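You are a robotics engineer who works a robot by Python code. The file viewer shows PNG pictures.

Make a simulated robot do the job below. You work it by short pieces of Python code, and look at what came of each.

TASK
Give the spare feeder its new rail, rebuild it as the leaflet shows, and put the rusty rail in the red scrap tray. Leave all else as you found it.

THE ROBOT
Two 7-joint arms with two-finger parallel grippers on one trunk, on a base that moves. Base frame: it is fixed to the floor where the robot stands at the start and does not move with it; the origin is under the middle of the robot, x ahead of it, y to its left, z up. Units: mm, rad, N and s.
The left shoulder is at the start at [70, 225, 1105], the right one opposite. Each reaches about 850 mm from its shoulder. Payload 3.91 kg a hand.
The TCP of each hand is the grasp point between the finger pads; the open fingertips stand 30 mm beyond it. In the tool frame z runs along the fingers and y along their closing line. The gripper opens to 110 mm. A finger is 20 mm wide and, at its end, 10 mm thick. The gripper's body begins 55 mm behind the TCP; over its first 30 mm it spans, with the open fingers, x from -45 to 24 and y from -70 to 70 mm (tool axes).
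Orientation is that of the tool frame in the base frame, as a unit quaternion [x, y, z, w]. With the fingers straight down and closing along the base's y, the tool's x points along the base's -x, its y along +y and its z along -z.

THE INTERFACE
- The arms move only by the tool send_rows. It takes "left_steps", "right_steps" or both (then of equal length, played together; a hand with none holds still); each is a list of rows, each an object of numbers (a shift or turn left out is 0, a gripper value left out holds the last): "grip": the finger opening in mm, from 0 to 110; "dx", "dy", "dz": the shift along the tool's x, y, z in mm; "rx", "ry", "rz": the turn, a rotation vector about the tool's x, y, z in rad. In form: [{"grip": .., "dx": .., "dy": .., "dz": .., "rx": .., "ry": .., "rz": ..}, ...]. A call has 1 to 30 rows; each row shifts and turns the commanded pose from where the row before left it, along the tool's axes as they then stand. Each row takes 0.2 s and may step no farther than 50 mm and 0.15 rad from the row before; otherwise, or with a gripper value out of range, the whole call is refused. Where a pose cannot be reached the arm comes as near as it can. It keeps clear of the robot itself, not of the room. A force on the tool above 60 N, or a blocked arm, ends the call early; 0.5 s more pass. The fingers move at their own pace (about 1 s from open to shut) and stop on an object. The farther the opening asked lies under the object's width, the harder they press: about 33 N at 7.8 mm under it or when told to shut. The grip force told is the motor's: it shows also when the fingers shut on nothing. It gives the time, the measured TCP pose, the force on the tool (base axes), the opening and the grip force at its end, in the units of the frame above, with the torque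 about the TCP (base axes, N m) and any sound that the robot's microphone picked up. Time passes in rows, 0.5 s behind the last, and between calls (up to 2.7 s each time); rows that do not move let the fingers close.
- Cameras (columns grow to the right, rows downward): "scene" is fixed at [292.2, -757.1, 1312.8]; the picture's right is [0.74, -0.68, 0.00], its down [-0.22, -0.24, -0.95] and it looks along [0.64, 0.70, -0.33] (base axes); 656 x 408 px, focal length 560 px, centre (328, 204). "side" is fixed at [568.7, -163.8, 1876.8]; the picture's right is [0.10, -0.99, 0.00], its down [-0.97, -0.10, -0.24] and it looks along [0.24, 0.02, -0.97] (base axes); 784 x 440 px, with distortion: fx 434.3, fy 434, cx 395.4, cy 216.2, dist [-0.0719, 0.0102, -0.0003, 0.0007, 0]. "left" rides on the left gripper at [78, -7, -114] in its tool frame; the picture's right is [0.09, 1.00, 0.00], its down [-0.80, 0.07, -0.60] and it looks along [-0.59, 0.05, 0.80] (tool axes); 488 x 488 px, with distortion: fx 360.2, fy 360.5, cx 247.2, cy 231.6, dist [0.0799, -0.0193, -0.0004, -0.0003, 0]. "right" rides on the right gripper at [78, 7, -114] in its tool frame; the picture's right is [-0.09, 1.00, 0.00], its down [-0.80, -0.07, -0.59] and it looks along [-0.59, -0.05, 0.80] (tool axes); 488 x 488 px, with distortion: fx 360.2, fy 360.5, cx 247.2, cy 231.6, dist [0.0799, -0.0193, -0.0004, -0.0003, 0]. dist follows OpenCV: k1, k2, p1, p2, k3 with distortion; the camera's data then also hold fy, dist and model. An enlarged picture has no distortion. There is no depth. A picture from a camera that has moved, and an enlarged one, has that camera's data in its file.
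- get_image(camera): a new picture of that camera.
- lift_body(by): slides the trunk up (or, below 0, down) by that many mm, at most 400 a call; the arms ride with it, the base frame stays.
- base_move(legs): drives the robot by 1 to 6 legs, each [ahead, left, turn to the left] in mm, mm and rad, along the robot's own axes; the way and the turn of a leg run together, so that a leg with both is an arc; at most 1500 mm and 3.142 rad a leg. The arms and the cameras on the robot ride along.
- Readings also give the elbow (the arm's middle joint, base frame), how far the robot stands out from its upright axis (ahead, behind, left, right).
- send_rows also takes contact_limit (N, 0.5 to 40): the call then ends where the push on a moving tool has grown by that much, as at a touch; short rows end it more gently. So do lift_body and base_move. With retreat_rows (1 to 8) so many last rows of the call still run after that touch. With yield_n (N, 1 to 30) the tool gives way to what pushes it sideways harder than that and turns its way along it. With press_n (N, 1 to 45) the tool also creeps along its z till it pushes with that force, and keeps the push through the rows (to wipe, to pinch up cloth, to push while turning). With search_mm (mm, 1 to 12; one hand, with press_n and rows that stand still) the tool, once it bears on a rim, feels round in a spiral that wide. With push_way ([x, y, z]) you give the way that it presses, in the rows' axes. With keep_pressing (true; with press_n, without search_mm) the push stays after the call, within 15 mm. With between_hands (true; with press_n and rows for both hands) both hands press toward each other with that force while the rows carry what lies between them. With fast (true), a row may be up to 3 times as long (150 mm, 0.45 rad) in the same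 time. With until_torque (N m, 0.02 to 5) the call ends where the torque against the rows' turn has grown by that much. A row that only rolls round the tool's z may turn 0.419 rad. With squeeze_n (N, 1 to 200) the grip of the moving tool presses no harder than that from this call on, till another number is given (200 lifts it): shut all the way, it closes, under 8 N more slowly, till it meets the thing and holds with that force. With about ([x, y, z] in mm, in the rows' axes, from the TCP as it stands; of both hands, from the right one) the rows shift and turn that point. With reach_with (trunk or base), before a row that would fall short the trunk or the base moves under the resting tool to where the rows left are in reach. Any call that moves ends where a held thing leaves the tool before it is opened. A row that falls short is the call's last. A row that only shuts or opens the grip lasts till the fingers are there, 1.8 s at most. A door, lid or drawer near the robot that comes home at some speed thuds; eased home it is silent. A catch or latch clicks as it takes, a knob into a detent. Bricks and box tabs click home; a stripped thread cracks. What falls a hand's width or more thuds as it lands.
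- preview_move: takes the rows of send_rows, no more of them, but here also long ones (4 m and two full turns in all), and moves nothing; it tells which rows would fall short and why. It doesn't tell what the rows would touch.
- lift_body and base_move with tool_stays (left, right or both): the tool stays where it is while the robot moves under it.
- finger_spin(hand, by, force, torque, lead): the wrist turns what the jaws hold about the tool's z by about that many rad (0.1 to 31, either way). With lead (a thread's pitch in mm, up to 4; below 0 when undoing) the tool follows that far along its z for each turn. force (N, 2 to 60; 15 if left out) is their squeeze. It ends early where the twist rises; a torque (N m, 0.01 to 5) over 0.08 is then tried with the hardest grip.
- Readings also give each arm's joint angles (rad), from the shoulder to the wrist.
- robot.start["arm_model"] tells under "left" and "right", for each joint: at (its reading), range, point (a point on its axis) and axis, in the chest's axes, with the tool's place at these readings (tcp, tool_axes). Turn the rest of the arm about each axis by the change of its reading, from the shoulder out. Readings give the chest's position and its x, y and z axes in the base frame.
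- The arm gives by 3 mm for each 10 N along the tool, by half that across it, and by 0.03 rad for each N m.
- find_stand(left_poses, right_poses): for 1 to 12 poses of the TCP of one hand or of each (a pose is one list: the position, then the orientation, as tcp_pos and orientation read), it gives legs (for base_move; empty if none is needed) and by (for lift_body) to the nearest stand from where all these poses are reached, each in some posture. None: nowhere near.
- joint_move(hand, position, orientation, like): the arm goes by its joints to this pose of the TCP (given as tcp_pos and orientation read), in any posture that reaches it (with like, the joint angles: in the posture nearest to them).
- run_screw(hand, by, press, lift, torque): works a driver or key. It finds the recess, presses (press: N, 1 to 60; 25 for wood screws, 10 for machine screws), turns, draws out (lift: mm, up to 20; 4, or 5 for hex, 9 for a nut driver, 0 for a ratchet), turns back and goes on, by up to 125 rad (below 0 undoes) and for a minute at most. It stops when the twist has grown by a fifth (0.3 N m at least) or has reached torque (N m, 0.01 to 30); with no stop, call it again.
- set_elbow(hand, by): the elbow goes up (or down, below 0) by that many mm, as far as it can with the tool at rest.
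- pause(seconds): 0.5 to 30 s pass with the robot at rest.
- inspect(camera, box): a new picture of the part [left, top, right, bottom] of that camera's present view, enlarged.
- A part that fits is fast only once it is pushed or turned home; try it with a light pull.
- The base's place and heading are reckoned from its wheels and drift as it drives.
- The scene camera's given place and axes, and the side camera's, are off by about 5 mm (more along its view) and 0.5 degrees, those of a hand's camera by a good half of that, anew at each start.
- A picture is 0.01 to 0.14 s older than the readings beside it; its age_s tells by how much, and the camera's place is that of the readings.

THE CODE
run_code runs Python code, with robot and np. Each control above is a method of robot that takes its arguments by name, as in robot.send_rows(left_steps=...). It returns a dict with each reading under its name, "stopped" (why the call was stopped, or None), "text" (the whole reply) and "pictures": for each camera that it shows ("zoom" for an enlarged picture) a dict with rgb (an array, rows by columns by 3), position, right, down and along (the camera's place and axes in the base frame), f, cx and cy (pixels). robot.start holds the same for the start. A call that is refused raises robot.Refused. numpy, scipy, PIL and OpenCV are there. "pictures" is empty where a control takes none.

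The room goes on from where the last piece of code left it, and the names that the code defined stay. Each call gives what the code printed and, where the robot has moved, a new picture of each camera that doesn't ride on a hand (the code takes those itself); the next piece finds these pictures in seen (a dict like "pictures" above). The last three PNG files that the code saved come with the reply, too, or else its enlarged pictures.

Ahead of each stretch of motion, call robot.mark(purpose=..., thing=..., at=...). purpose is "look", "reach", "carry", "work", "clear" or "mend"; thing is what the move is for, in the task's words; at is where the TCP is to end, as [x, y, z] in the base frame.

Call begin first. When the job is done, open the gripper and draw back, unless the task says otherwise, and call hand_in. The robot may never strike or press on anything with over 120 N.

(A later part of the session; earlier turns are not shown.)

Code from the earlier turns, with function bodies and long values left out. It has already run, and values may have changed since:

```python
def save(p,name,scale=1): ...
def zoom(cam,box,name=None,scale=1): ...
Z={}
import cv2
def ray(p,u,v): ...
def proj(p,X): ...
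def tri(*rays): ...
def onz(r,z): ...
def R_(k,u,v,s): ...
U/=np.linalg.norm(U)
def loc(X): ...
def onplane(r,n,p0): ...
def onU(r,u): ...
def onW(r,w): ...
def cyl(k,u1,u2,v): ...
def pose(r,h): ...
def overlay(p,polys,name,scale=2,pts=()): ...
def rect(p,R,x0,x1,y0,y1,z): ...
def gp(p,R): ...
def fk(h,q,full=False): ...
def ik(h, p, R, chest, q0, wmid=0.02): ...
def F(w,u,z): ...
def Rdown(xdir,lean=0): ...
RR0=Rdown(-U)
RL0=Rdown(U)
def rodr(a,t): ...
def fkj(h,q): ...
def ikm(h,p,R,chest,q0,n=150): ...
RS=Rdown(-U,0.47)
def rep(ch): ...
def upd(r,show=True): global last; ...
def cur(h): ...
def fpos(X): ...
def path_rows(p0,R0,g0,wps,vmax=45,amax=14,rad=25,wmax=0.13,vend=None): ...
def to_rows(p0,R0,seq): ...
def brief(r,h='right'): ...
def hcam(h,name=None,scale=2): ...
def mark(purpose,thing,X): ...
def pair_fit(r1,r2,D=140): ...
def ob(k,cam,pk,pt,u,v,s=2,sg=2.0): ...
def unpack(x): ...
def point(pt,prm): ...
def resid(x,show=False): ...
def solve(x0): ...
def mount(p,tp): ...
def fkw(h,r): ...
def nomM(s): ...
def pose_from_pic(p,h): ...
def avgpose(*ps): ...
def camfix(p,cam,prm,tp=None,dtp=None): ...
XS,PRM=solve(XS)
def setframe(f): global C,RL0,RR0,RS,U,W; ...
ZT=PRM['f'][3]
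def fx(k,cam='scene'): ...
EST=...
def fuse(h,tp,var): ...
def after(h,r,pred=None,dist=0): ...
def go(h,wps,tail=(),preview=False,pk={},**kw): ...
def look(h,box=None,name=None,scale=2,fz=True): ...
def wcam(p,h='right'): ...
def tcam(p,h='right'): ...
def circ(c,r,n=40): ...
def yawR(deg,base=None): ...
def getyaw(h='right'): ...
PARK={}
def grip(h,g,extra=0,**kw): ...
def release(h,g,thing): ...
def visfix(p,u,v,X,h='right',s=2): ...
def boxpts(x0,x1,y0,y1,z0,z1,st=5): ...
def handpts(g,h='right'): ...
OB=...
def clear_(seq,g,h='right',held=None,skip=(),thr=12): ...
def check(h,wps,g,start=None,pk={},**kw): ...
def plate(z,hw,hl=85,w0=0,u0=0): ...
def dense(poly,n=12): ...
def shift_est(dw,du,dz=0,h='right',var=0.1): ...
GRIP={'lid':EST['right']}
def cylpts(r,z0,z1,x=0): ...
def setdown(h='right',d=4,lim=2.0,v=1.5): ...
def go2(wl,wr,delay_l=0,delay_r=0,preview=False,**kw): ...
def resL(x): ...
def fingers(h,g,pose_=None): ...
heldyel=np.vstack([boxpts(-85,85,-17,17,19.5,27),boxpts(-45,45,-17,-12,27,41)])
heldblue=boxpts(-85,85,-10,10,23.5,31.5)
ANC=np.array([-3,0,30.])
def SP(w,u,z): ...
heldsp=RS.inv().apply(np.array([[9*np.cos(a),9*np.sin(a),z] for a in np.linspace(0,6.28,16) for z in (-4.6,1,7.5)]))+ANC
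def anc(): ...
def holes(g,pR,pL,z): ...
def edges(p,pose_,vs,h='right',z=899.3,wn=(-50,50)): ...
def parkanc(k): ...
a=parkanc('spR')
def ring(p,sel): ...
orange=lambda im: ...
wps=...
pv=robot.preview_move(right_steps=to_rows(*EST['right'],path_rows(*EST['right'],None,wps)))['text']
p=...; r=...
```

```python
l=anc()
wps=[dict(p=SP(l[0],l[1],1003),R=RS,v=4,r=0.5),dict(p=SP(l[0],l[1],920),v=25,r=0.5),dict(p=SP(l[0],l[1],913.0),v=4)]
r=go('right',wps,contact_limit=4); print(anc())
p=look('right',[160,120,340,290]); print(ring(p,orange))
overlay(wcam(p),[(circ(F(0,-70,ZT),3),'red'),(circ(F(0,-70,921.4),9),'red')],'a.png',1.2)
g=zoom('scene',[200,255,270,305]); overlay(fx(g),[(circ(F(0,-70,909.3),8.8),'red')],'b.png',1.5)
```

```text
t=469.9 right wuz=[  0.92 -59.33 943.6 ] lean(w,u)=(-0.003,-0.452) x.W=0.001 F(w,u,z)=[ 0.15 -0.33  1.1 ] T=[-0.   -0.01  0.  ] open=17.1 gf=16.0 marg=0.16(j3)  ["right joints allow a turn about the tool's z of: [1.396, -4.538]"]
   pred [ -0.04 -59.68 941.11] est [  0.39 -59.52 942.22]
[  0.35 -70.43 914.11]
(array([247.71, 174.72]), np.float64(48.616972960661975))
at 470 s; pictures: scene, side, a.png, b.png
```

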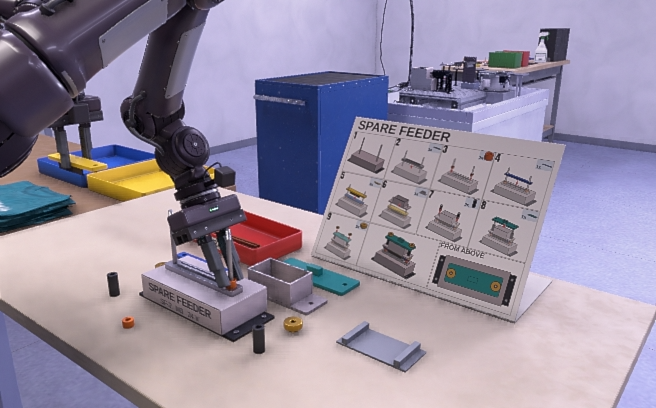

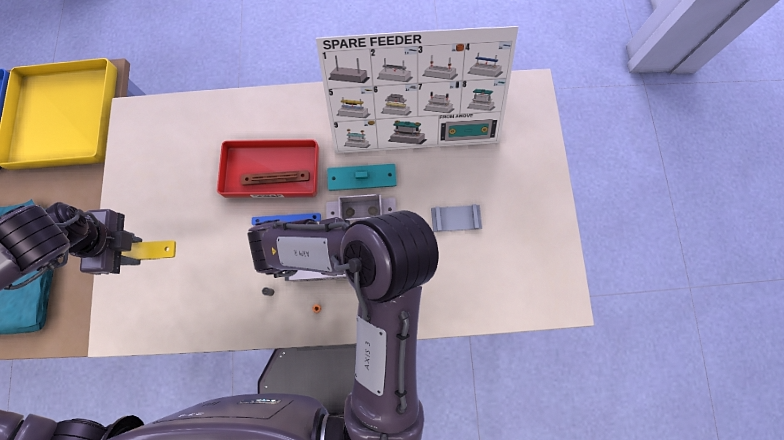

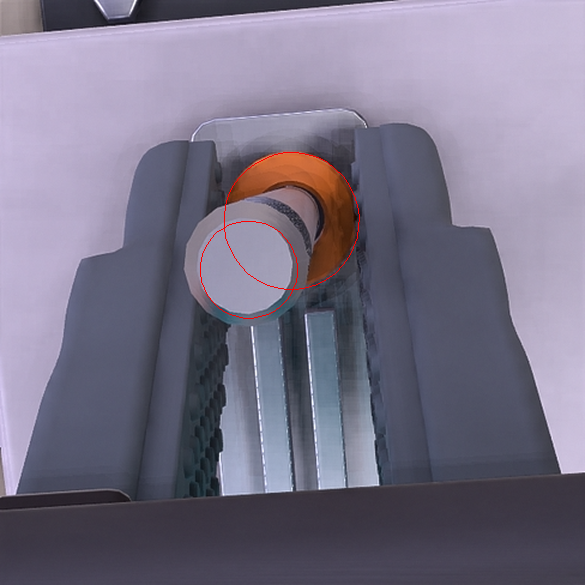

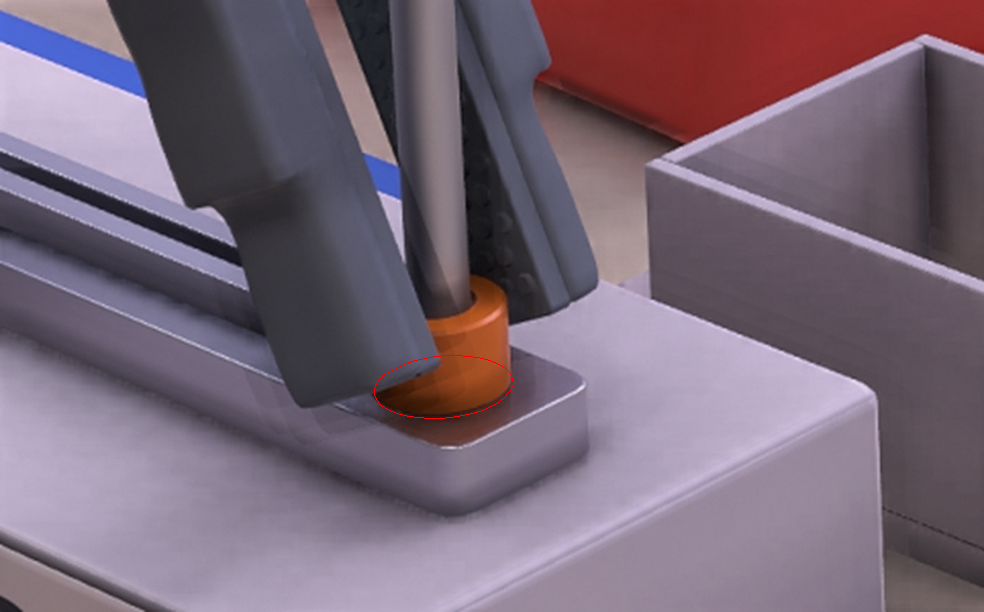

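```python
release('right',32,'right orange spacer')
OB['spR']=(-9,9,-79,-61,909,922)
a=parkanc('spL'); print(a)
wps=[dict(p=SP(0,-38,975),R=RS,r=14,v=25),dict(p=SP(-85,-30,965),r=30),dict(p=SP(a[0],a[1],895),R=RS,r=15),dict(p=SP(a[0],a[1],857),v=12)]
check('right',wps,32,skip=('spLp',),thr=20)
pv=robot.preview_move(right_steps=to_rows(*EST['right'],path_rows(*EST['right'],None,wps)))['text']; print(pv)
```

```text
t=470.7 right wuz=[  0.36 -59.03 941.6 ] lean(w,u)=(-0.004,-0.451) x.W=0.001 F(w,u,z)=[ 0.45  0.84 -0.2 ] T=[-0.02 -0.03 -0.01] open=32.3 gf=0.1 marg=0.16(j3)  ["right joints allow a turn about the tool's z of: [1.396, -4.538]"]
   pred [  0.16 -59.41 942.15] est [  0.21 -59.31 942.  ]
[-114.23   44.77  854.02]
12 rows
close: {'fin-base': (np.float64(15.7), [0, -56, 947]), 'fin-postR': (np.float64(11.8), [0, -56, 947]), 'fin-rail': (np.float64(6.9), [0, -56, 947]), 'fin-ridge': (np.float64(10.7), [0, -56, 947]), 'fin-spR': (np.float64(6.9), [0, -56, 947]), 'body-postR': (np.float64(12.8), [0, -56, 947]), 'fin-table': (np.float64(3.5), [-114, 55, 885])}
every row is in reach
at 471 s; pictures: scene, side
```

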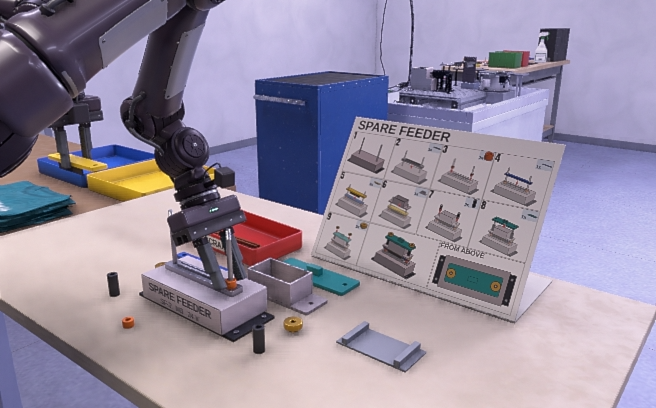

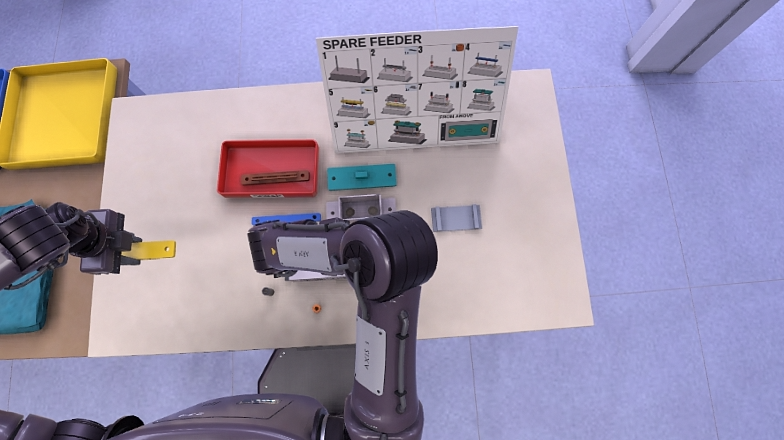

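```python
mark('reach','left orange spacer',SP(a[0],a[1],854.6))
r=go('right',wps)
p=look('right',[160,120,340,290]); Z['spL3']=p
c,rad=ring(p,orange); X=loc(onz(ray(wcam(p),*c),861.5)); print(c,rad,X,anc())
overlay(wcam(p),[(circ(F(X[0],X[1],862),9),'red')],'c.png',1.0)
if abs(X[0]-a[0])<3 and abs(X[1]-a[1])<3 and r['stopped'] is None:
    r=go('right',[dict(p=SP(X[0],X[1]+0.3,854.8),R=RS,g=25,v=4)],tail=[{'grip':0},{}],squeeze_n=18)
    p=look('right',[160,120,340,290]); Z['spL4']=p; print(ring(p,orange))
    wps=[dict(p=SP(X[0],X[1],885),R=RS,v=25,r=15),dict(p=SP(-100,50,1020),r=45),dict(p=SP(0,70,1038),R=RS,r=16),dict(p=SP(0,70,1015),v=10)]
    check('right',wps,18,held=heldsp,skip=('spLp',))
    pv=robot.preview_move(right_steps=to_rows(*EST['right'],path_rows(*EST['right'],None,wps)))['text']; print(pv)
    if 'every row' in pv and np.linalg.norm(r['right_wrist_force'])<5 and 16<r['right_gripper_width']<18.5:
        mark('carry','left orange spacer',SP(0,70,914))
        r=go('right',wps); OB.pop('spLp')
        p=look('right',[205,145,290,230]); Z['spL5b']=p
        overlay(wcam(p),[(circ(F(0,70,ZT),3),'lime'),(circ(F(0,70,anc()[2]+7.3),8.8),'red')],'a.png',2)
        g=zoom('scene',[140,180,205,230]); overlay(fx(g),[(circ(F(0,70,anc()[2]-4.8),8.8),'red')],'b.png',1.5)
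```

```text
t=473.6 right wuz=[-115.06   55.94  884.2 ] lean(w,u)=(0.004,-0.455) x.W=0.004 F(w,u,z)=[ 0.43 -0.48  0.9 ] T=[-0.01  0.04  0.  ] open=32.3 gf=0.0 marg=0.18(j2)  ["right joints allow a turn about the tool's z of: [1.047, -1.047]"]
   pred [-114.23   55.68  885.11] est [-114.71   55.83  884.58]
[241.49 179.46] 55.67210577813246 [-114.95   44.37  861.5 ] [-115.05   44.86  856.22]
t=475.0 right wuz=[-114.35   55.92  883.2 ] lean(w,u)=(0.001,-0.450) x.W=0.002 F(w,u,z)=[0.89 0.46 0.4 ] T=[-0.01  0.    0.  ] open=17.2 gf=16.0 marg=0.19(j2)  ["right joints allow a turn about the tool's z of: [1.047, -1.047]"]
   pred [-114.95   55.58  882.91] est [-114.77   55.68  882.99]
(array([242.06, 186.23]), np.float64(55.0366866455908))
11 rows
close: {'fin-table': (np.float64(6.3), [-114, 55, 887]), 'held-table': (np.float64(4.8), [-114, 55, 887]), 'fin-postL': (np.float64(7.6), [0, 80, 1043]), 'held-postL': (np.float64(5.1), [0, 80, 1043])}
every row is in reach
t=477.6 right wuz=[   0.61   81.35 1042.  ] lean(w,u)=(0.001,-0.450) x.W=0.003 F(w,u,z)=[ 0.11 -0.53  0.2 ] T=[ 0.02 -0.    0.05] open=17.2 gf=15.8 marg=0.20(j2)  ["right joints allow a turn about the tool's z of: [1.396, -0.349]"]
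   pred [  -0.     80.91 1043.11] est [   0.38   81.18 1042.41]
at 478 s; pictures: scene, side, c.png, a.png, b.png
```

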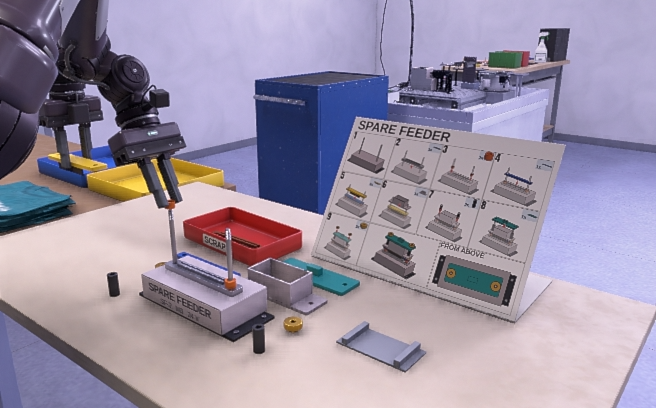

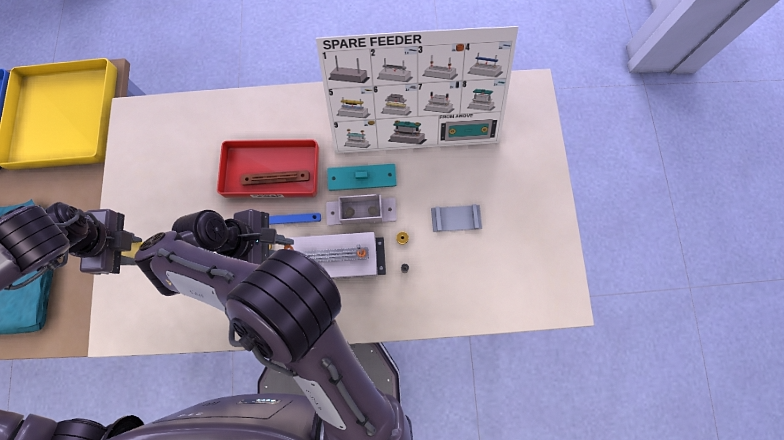

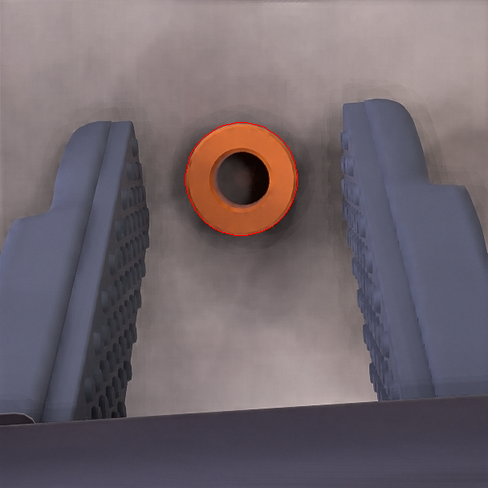

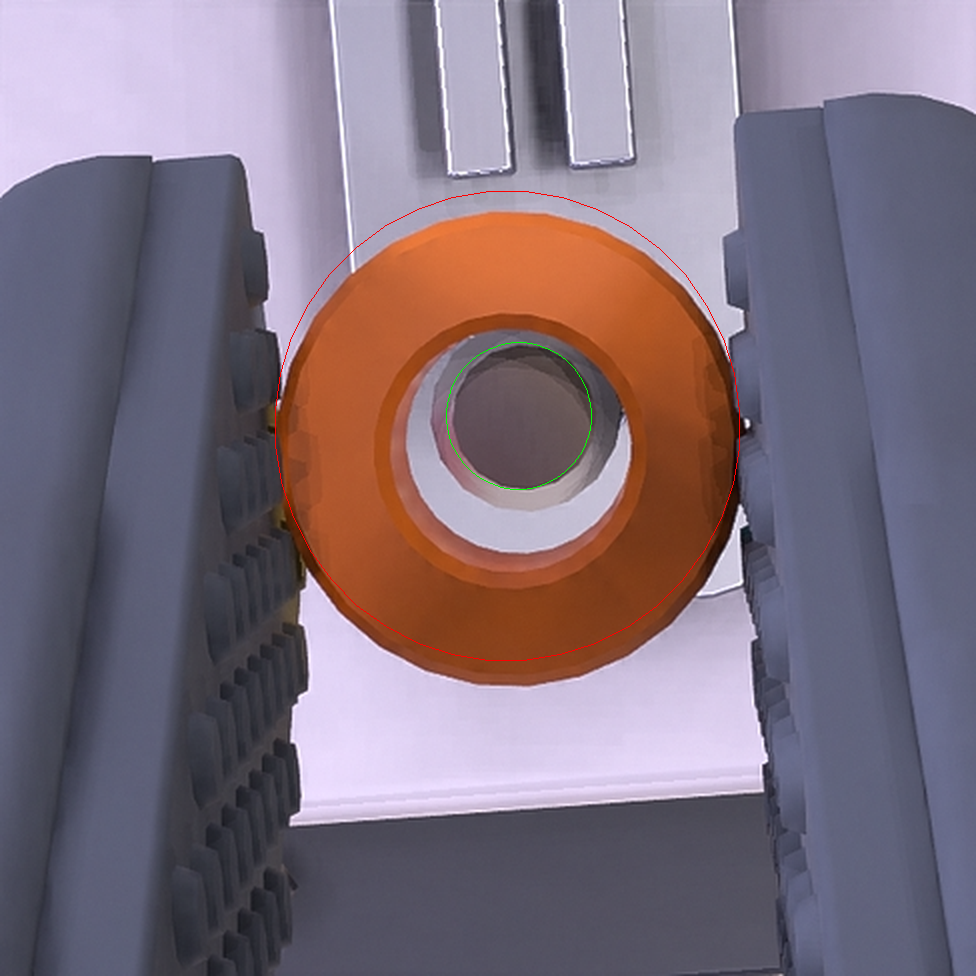

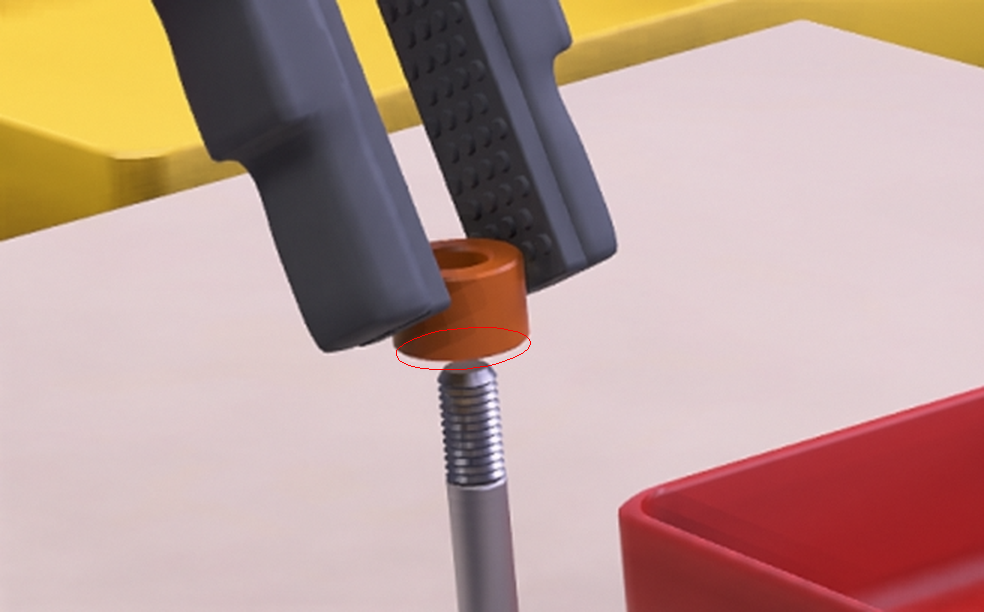

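```python
l=anc(); w_,u_=l[0]-0.15,l[1]-0.8
wps=[dict(p=SP(w_,u_,1012),R=RS,v=3,r=0.5),dict(p=SP(w_,u_,1002),v=4,r=0.5),dict(p=SP(w_,u_,920),v=25,r=0.5),dict(p=SP(w_,u_,912.6),v=4)]
r=go('right',wps,contact_limit=4); print(anc())
p=look('right',[160,120,340,290])
overlay(wcam(p),[(circ(F(0,70,ZT),3),'red'),(circ(F(0,70,921.4),9),'red')],'a.png',1.2)
g=zoom('scene',[150,230,220,285]); overlay(fx(g),[(circ(F(0,70,909.3),8.8),'red')],'b.png',1.5)
```

```text
t=482.2 right wuz=[  0.65  79.82 941.3 ] lean(w,u)=(-0.004,-0.452) x.W=-0.005 F(w,u,z)=[ 0.52 -0.5   1.2 ] T=[-0.03 -0.    0.03] open=17.2 gf=15.2 marg=0.16(j2)  ["right joints allow a turn about the tool's z of: [1.396, -0.524]"]
   pred [ -0.2   80.29 940.71] est [  0.18  80.08 940.97]
[  0.13  69.18 912.86]
at 482 s; pictures: scene, side, a.png, b.png
```

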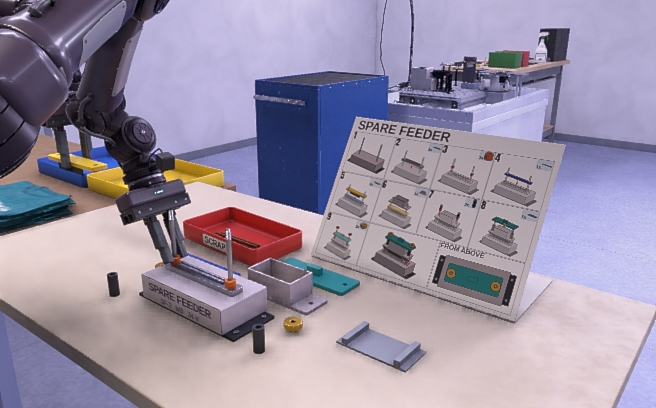

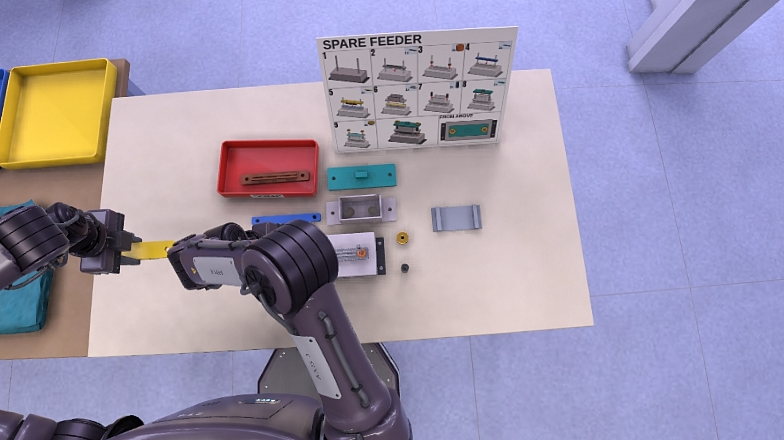

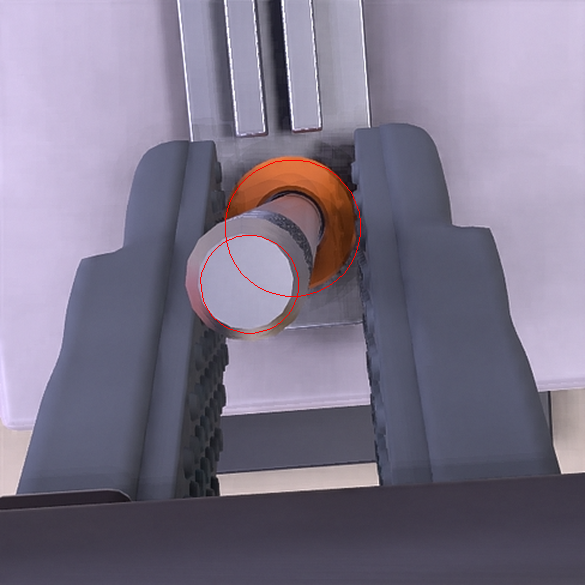

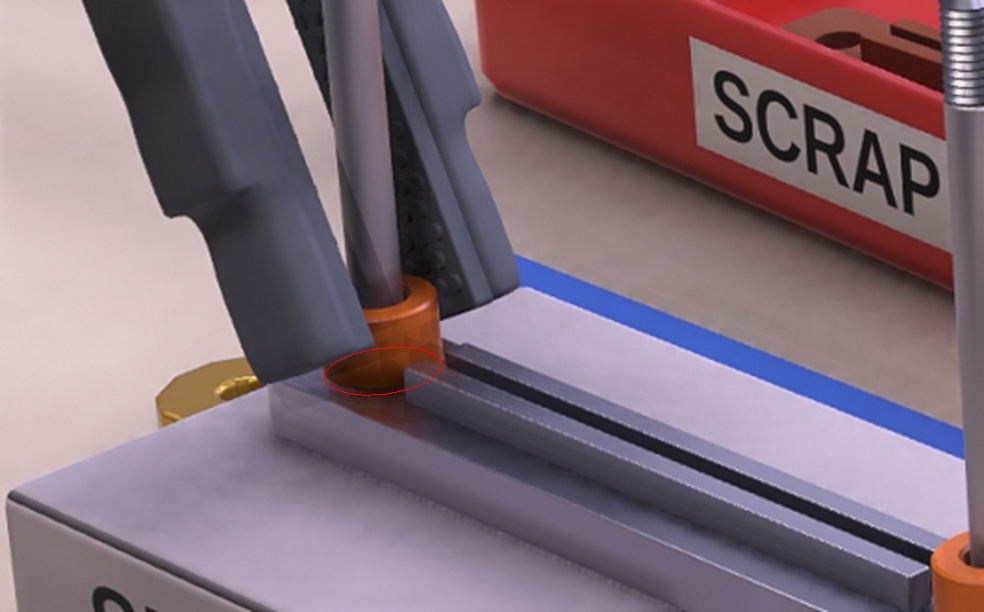

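```python
release('right',33,'left orange spacer')
OB['spL']=(-9,9,61,79,909,922)
b=loc(PARK['blue'][0]); print(b)
print('blue holes', loc(onz(ray(camfix(Z['new2'],'right',PRM,(F(0.2,0.04,1045.2),RR0)),134,145),858)), loc(onz(ray(fx('GS0'),443/2,358/2),858)))
wps=[dict(p=SP(0,102,975),R=RS,r=14,v=25),dict(p=F(85,118,975),R=Rdown(-U,0.1),r=30),dict(p=F(b[0],b[1],915),R=RR0,r=15),dict(p=F(b[0],b[1],883.5),v=12)]
check('right',wps,33,skip=('bluep',),thr=20)
pv=robot.preview_move(right_steps=to_rows(*EST['right'],path_rows(*EST['right'],None,wps)))['text']; print(pv)
if 'every row' in pv:
    mark('reach','blue bar',F(b[0],b[1],881.5))
    r=go('right',wps)
    p=look('right'); Z['blue3']=p
    overlay(wcam(p),[(dense(plate(858,10,85,b[0],b[1])),'red')],'a.png',2)
    g=zoom('scene',[148,225,256,293]); overlay(fx(g),fingers('right',33)+[(circ(F(b[0],b[1]+70,858),5),'red'),(circ(F(b[0],b[1]-70,858),5),'red')],'b.png',2)
```

```text
t=483.0 right wuz=[  0.93  80.28 940.2 ] lean(w,u)=(-0.005,-0.454) x.W=-0.004 F(w,u,z)=[-0.87 -0.36 -0.2 ] T=[-0.01 -0.01  0.  ] open=33.0 gf=0.0 marg=0.16(j2)  ["right joints allow a turn about the tool's z of: [1.396, -0.524]"]
   pred [  0.3   79.65 941.42] est [  0.47  79.81 941.1 ]
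[104.48 115.44 881.  ]
blue holes [104.44  43.09 858.  ] [103.77 183.71 858.  ]
12 rows
close: {'fin-base': (np.float64(14.6), [0, 82, 945]), 'fin-postL': (np.float64(12.1), [0, 82, 945]), 'fin-rail': (np.float64(6.0), [0, 82, 945]), 'fin-ridge': (np.float64(13.1), [0, 82, 945]), 'fin-spL': (np.float64(7.1), [0, 82, 945]), 'body-postL': (np.float64(11.9), [0, 82, 945]), 'fin-table': (np.float64(3.2), [104, 115, 883])}
every row is in reach
t=485.9 right wuz=[104.87 115.4  884.5 ] lean(w,u)=(0.001,-0.002) x.W=0.001 F(w,u,z)=[-0.28  0.15  0.  ] T=[ 0.06 -0.02  0.03] open=33.0 gf=0.0 marg=0.32(j3)  ["right joints allow a turn about the tool's z of: [1.92, -4.538]"]
   pred [104.48 115.44 883.5 ] est [104.66 115.42 883.96]
at 486 s; pictures: scene, side, a.png, b.png
```

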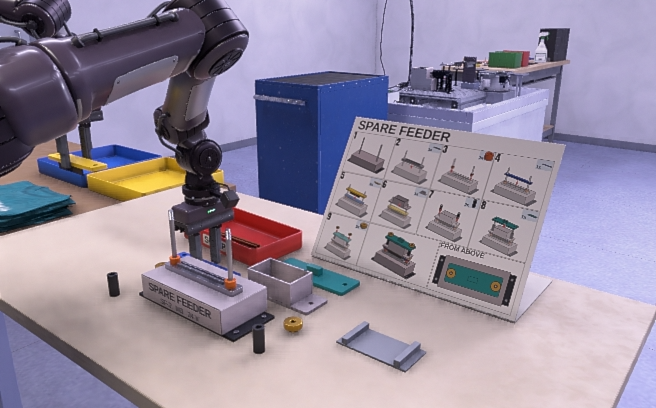

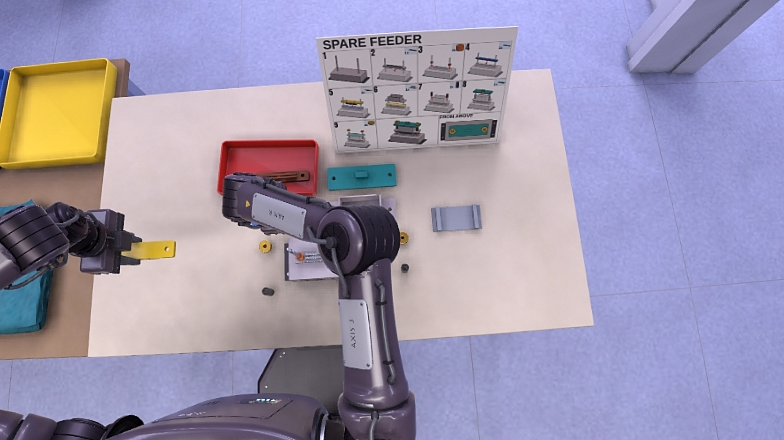

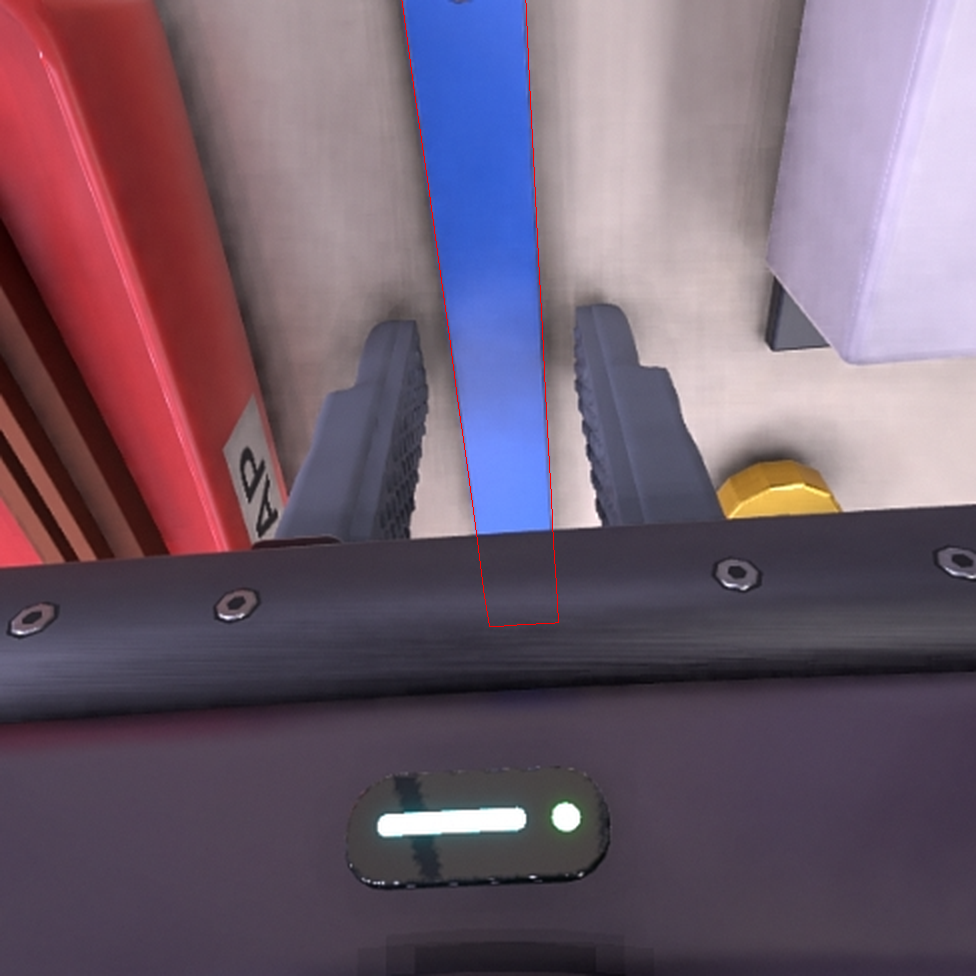

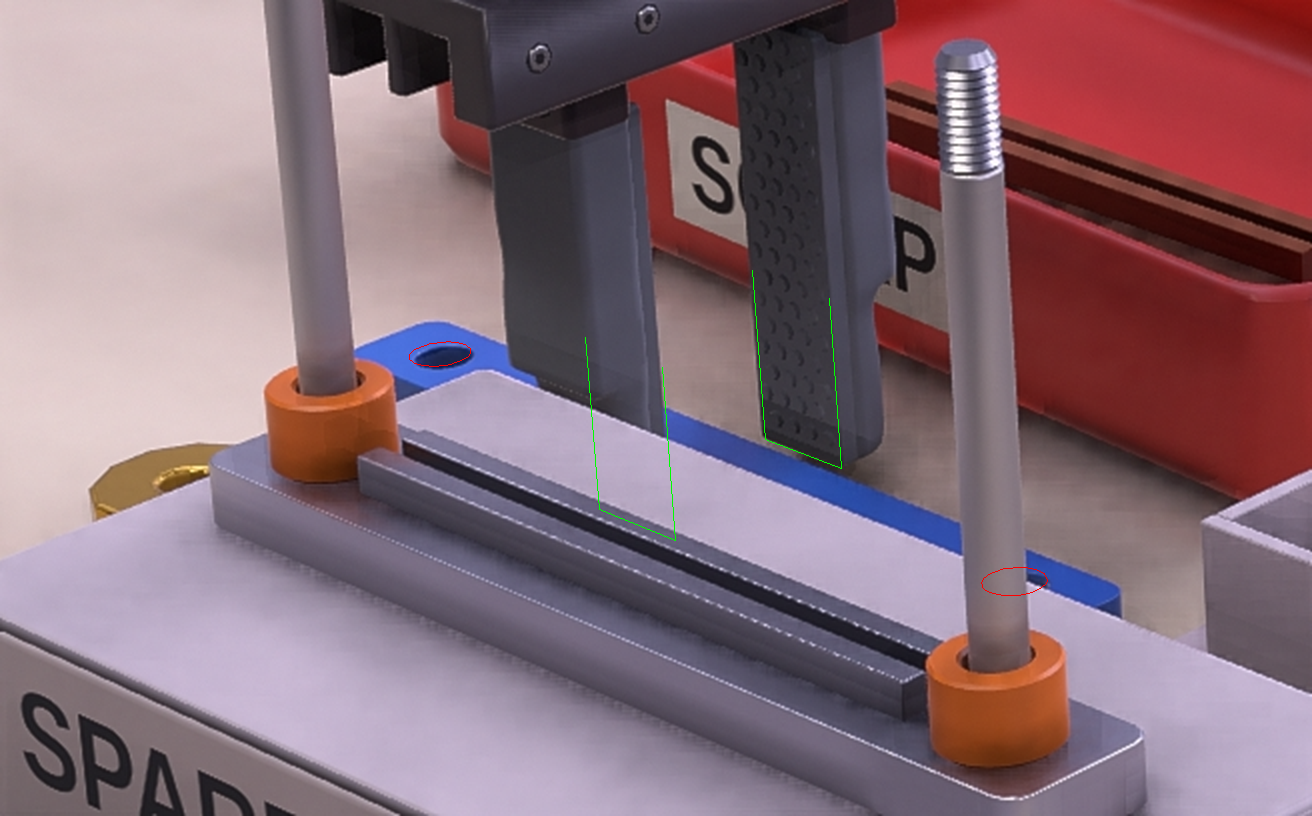

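```python
r=go('right',[dict(p=F(104.5,114.9,881.5),R=RR0,g=27,v=4)],tail=[{'grip':0},{}],squeeze_n=28)
Z['blue4']=look('right')
wps=[dict(p=F(104.5,115,920),R=RR0,v=25,r=15),dict(p=F(90,80,1052),r=45),dict(p=F(0,0,1064),r=15),dict(p=F(0,0,1045),v=10)]
check('right',wps,20,held=heldblue,skip=('bluep',))
pv=robot.preview_move(right_steps=to_rows(*EST['right'],path_rows(*EST['right'],None,wps)))['text']; print(pv)
if 'every row' in pv and np.linalg.norm(r['right_wrist_force'])<5 and 18<r['right_gripper_width']<21:
    mark('carry','blue bar',F(0,0,953))
    r=go('right',wps); OB.pop('bluep')
    p=look('right'); Z['blue5']=p; print(edges(p,EST['right'],[-55,-40,-25,-10,0,20,35]),loc(EST['right'][0]))
    overlay(wcam(p),[(dense(plate(EST['right'][0][2]-23.5,10)),'yellow')],'a.png',2)
    g=zoom('scene',[150,180,258,248]); Z['blueG2']=g; z=EST['right'][0][2]-23.5
    overlay(fx(g),[(circ(F(0,-70,z),5),'red'),(circ(F(0,70,z),5),'red')],'b.png',2)
```

```text
t=487.3 right wuz=[104.23 116.43 881.1 ] lean(w,u)=(0.001,-0.004) x.W=0.004 F(w,u,z)=[0.13 0.18 0.4 ] T=[ 0.01 -0.01 -0.02] open=19.1 gf=25.5 marg=0.32(j3)  ["right joints allow a turn about the tool's z of: [1.92, -4.538]"]
   pred [104.5 114.9 881.5] est [104.43 115.3  881.39]
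11 rows
close: {'fin-table': (np.float64(6.4), [104, 115, 886]), 'held-table': (np.float64(4.8), [104, 115, 886]), 'held-postR': (np.float64(7.0), [0, 0, 1045]), 'held-postL': (np.float64(7.0), [0, 0, 1045])}
every row is in reach
t=489.7 right wuz=[   0.45    0.   1046.5 ] lean(w,u)=(-0.003,0.000) x.W=0.001 F(w,u,z)=[-0.26  0.25 -0.7 ] T=[-0.04  0.02  0.  ] open=19.1 gf=24.8 marg=0.29(j5)  ["right joints allow a turn about the tool's z of: [1.571, -4.538]"]
   pred [   0.    0. 1045.] est [   0.3     0.   1046.01]
[array([-48.2, -48.1, -48.1, -48. , -48. , -48. ]), array([48.9, 49.1, 48.9, 48.9, 48.9, 49.1, 49. ])] [   0.08   -0.38 1046.  ]
at 490 s; pictures: scene, side, a.png, b.png
```

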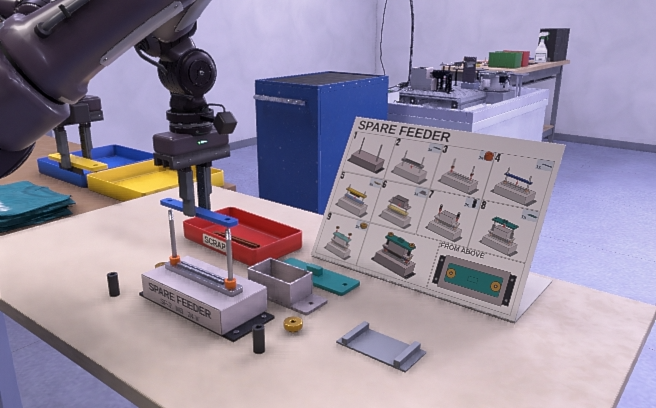

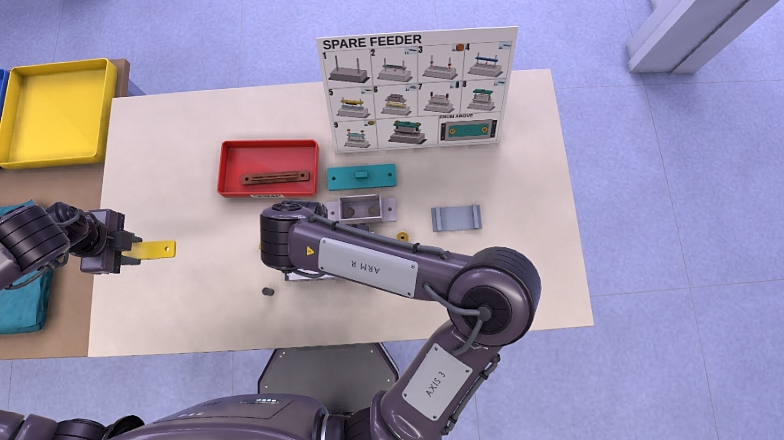

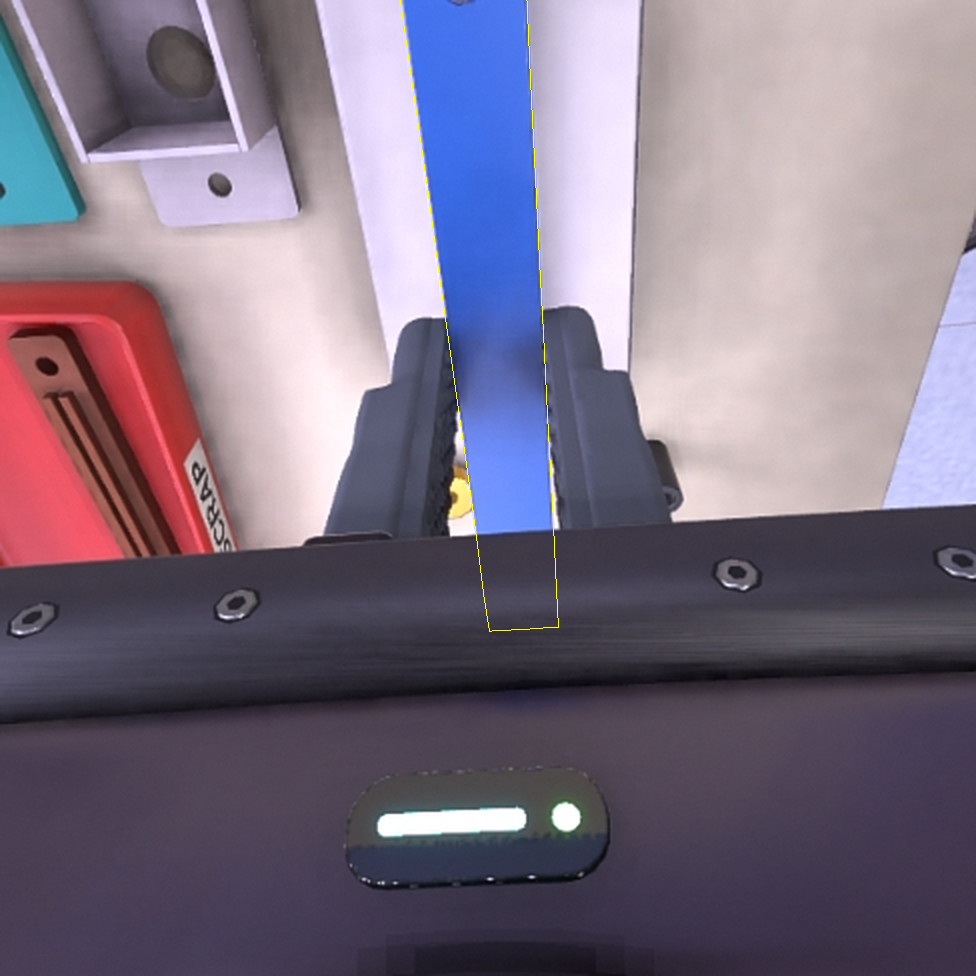

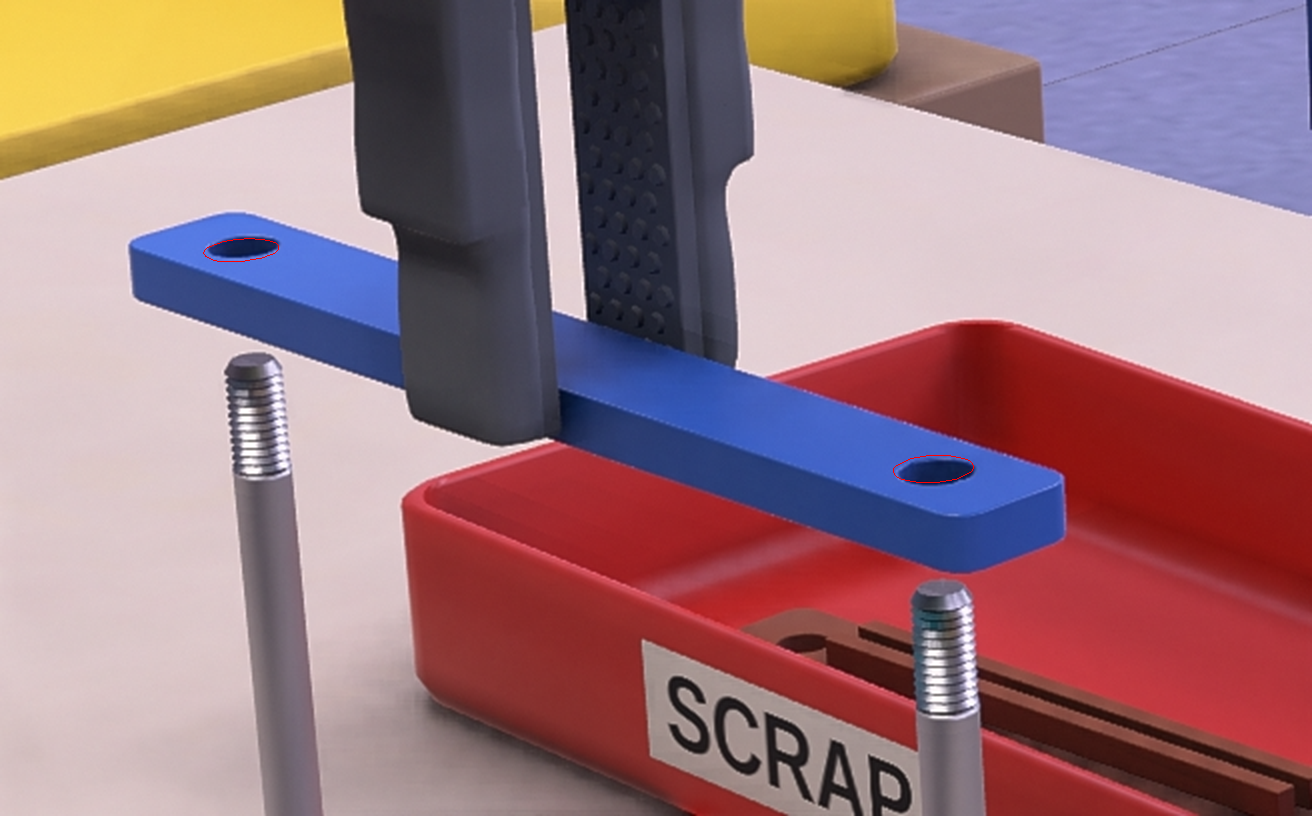

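```python
l=loc(EST['right'][0]); w_,u_=l[0]+0.1,l[1]+0.2
wps=[dict(p=F(w_,u_,1040),R=RR0,v=6,r=0.5),dict(p=F(w_,u_,1030),v=4,r=0.5),dict(p=F(w_,u_,960),v=25,r=0.5),dict(p=F(w_,u_,951.8),v=4)]
r=go('right',wps,contact_limit=5)
p=look('right'); overlay(wcam(p),[(circ(F(0,-70,ZT),3),'red'),(dense(plate(929.5,10)),'yellow')],'a.png',1.2)
g=zoom('scene',[148,225,256,293],'b.png',2)
```

```text
t=494.4 right wuz=[  0.96   0.02 953.9 ] lean(w,u)=(0.004,-0.002) x.W=0.001 F(w,u,z)=[-0.92 -0.04 -0.2 ] T=[0.01 0.01 0.04] open=19.1 gf=25.2 marg=0.35(j3) stopped in row 10 (right hand): the force on the tool changed by as much as was asked; the commanded pose now lies on the row's line, as far along as the tool got ["right joints allow a turn about the tool's z of: [1.571, -4.538]", "stopped in row 10 (right hand): the force on the tool changed by as much as was asked; the commanded pose now lies on the row's line, as far along as the tool got"]
   pred [  0.18  -0.18 951.8 ] est [  0.96   0.02 953.9 ]
at 494 s; pictures: scene, side, a.png, b.png
```

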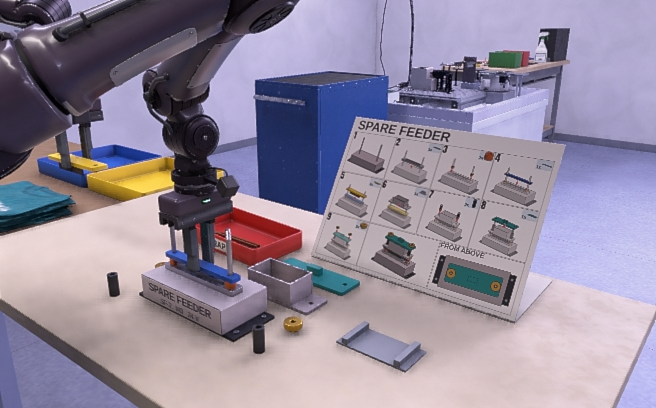

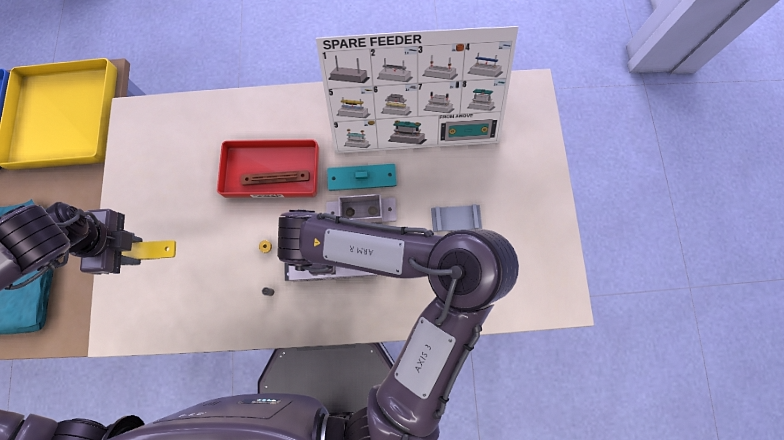

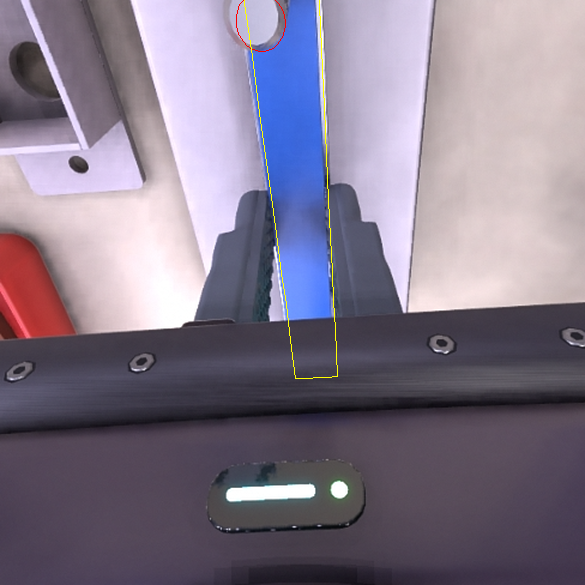

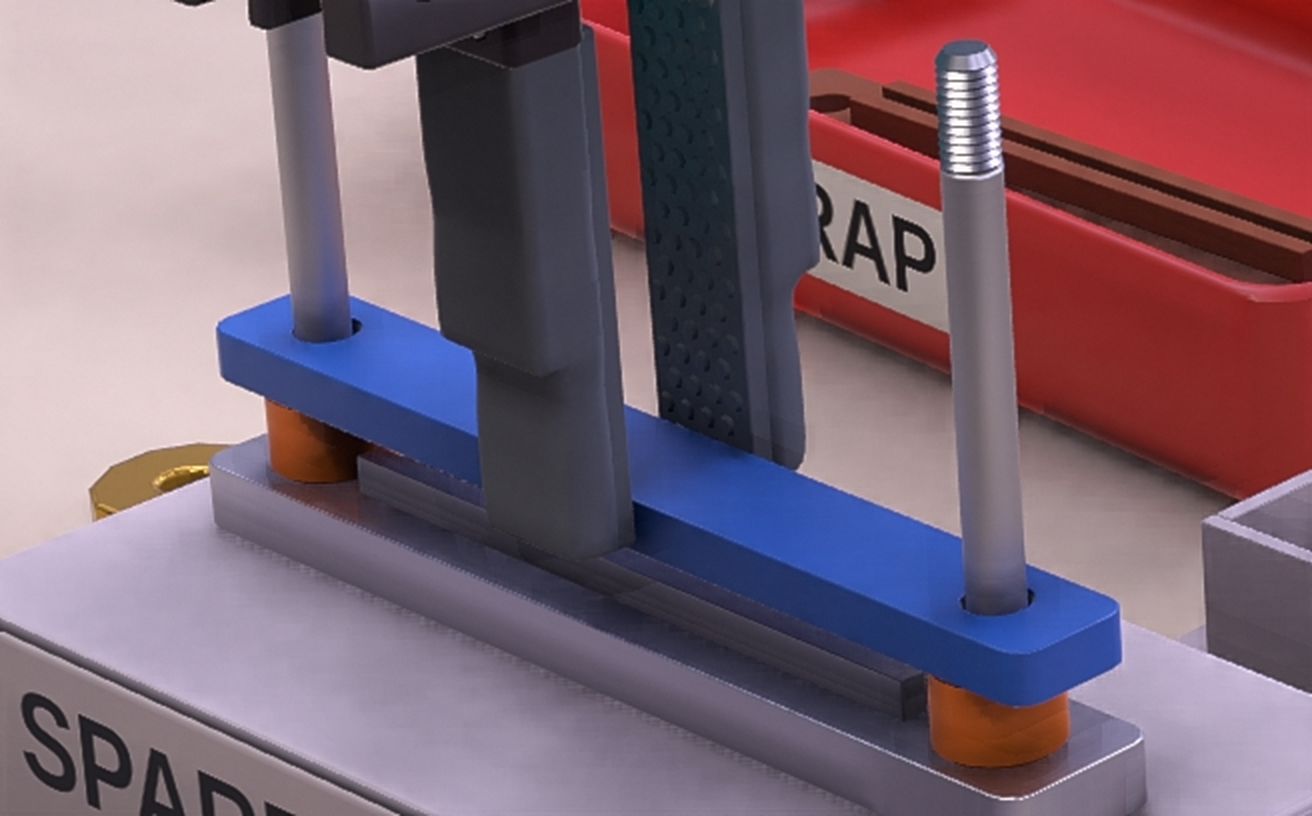

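```python
shift_est(-0.3,0,-0.4)
release('right',33,'blue bar')
OB['blue']=(-11,11,-85,85,921.5,929.5)
wr=[dict(p=F(0,0,1010),R=RR0,r=20,v=30),dict(p=F(60,-15,1035),r=25),dict(p=F(85,-200,1010),R=RR0,g=72)]
wl=[dict(p=F(0,0,1068),R=RL0,r=18),dict(p=F(-0.5,0,1041),v=10)]
check('right',wr,33); check('left',wl,34,held=heldyel)
pv=go2(wl,wr,delay_l=5,preview=True)
if 'every row' in pv:
    mark('carry','yellow bar',F(0,0,956.5))
    r=go2(wl,wr,delay_l=5)
    p=look('left'); Z['yel3']=p; print(edges(p,EST['left'],[55,40,25,10,0,-20,-35],h='left'),loc(EST['left'][0]))
    print('ref',edges(Z['yel1'],GRIP['yel'],[55,40,25,10,0],h='left'))
    z=EST['left'][0][2]-19.5
    overlay(wcam(p,'left'),[(dense(plate(z,17)),'red'),(circ(F(0,70,z),5),'red')],'a.png',2)
    g=zoom('scene',[150,180,258,248]); Z['yelG2']=g
    overlay(fx(g),[(circ(F(0,-70,z),5),'red'),(circ(F(0,70,z),5),'red')],'b.png',2)
```

```text
t=495.4 right wuz=[ -0.16   0.61 951.6 ] lean(w,u)=(0.003,-0.003) x.W=0.001 F(w,u,z)=[ 0.23 -0.44 -0.1 ] T=[ 0.    0.02 -0.03] open=33.3 gf=0.2 marg=0.35(j3)  ["right joints allow a turn about the tool's z of: [1.571, -4.538]"]
   pred [  0.67  -0.84 952.97] est [  0.54  -0.61 952.75]
10 rows
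close: {'fin-blue': (np.float64(4.9), [0, 0, 958])}
14 rows
close: {'held-postR': (np.float64(7.5), [0, 0, 1041]), 'held-postL': (np.float64(7.5), [0, 0, 1041])}
{'left': 19, 'right': 10}
every row is in reach
{'left': 19, 'right': 10}
t=500.4 left wuz=[  -2.88   -1.05 1039.4 ] lean(w,u)=(-0.000,-0.003) x.W=0.006 F(w,u,z)=[-0.36  0.26  0.1 ] T=[-0.04  0.02 -0.03] open=33.2 gf=25.6 marg=0.23(j2)  ["left joints allow a turn about the tool's z of: [1.396, -1.396]", "right joints allow a turn about the tool's z of: [2.269, -3.665]"]
   pred [  -0.5    0.  1041. ] est [  -2.53   -0.89 1039.64]
t=500.4 right wuz=[  86.57 -198.22 1009.  ] lean(w,u)=(-0.002,0.006) x.W=0.001 F(w,u,z)=[ 0.3  -0.05  0.1 ] T=[-0.02  0.02 -0.01] open=72.1 gf=0.1 marg=0.19(j5)  ["left joints allow a turn about the tool's z of: [1.396, -1.396]", "right joints allow a turn about the tool's z of: [2.269, -3.665]"]
   pred [  85. -200. 1010.] est [  86.04 -198.81 1009.33]
[array([-48.6, -48.3, -48.3, -48.2, -48.1, -48.2]), array([49.1, 49.2, 49.2, 49.2, 49.4, 49.5, 49.4])] [  -2.03   -1.05 1039.74]
ref [array([-49.4, -49.2, -49.1, -48.9, -48.9]), array([48. , 48.1, 48.1, 48.3, 48.3])]
at 500 s; pictures: scene, side, a.png, b.png
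```

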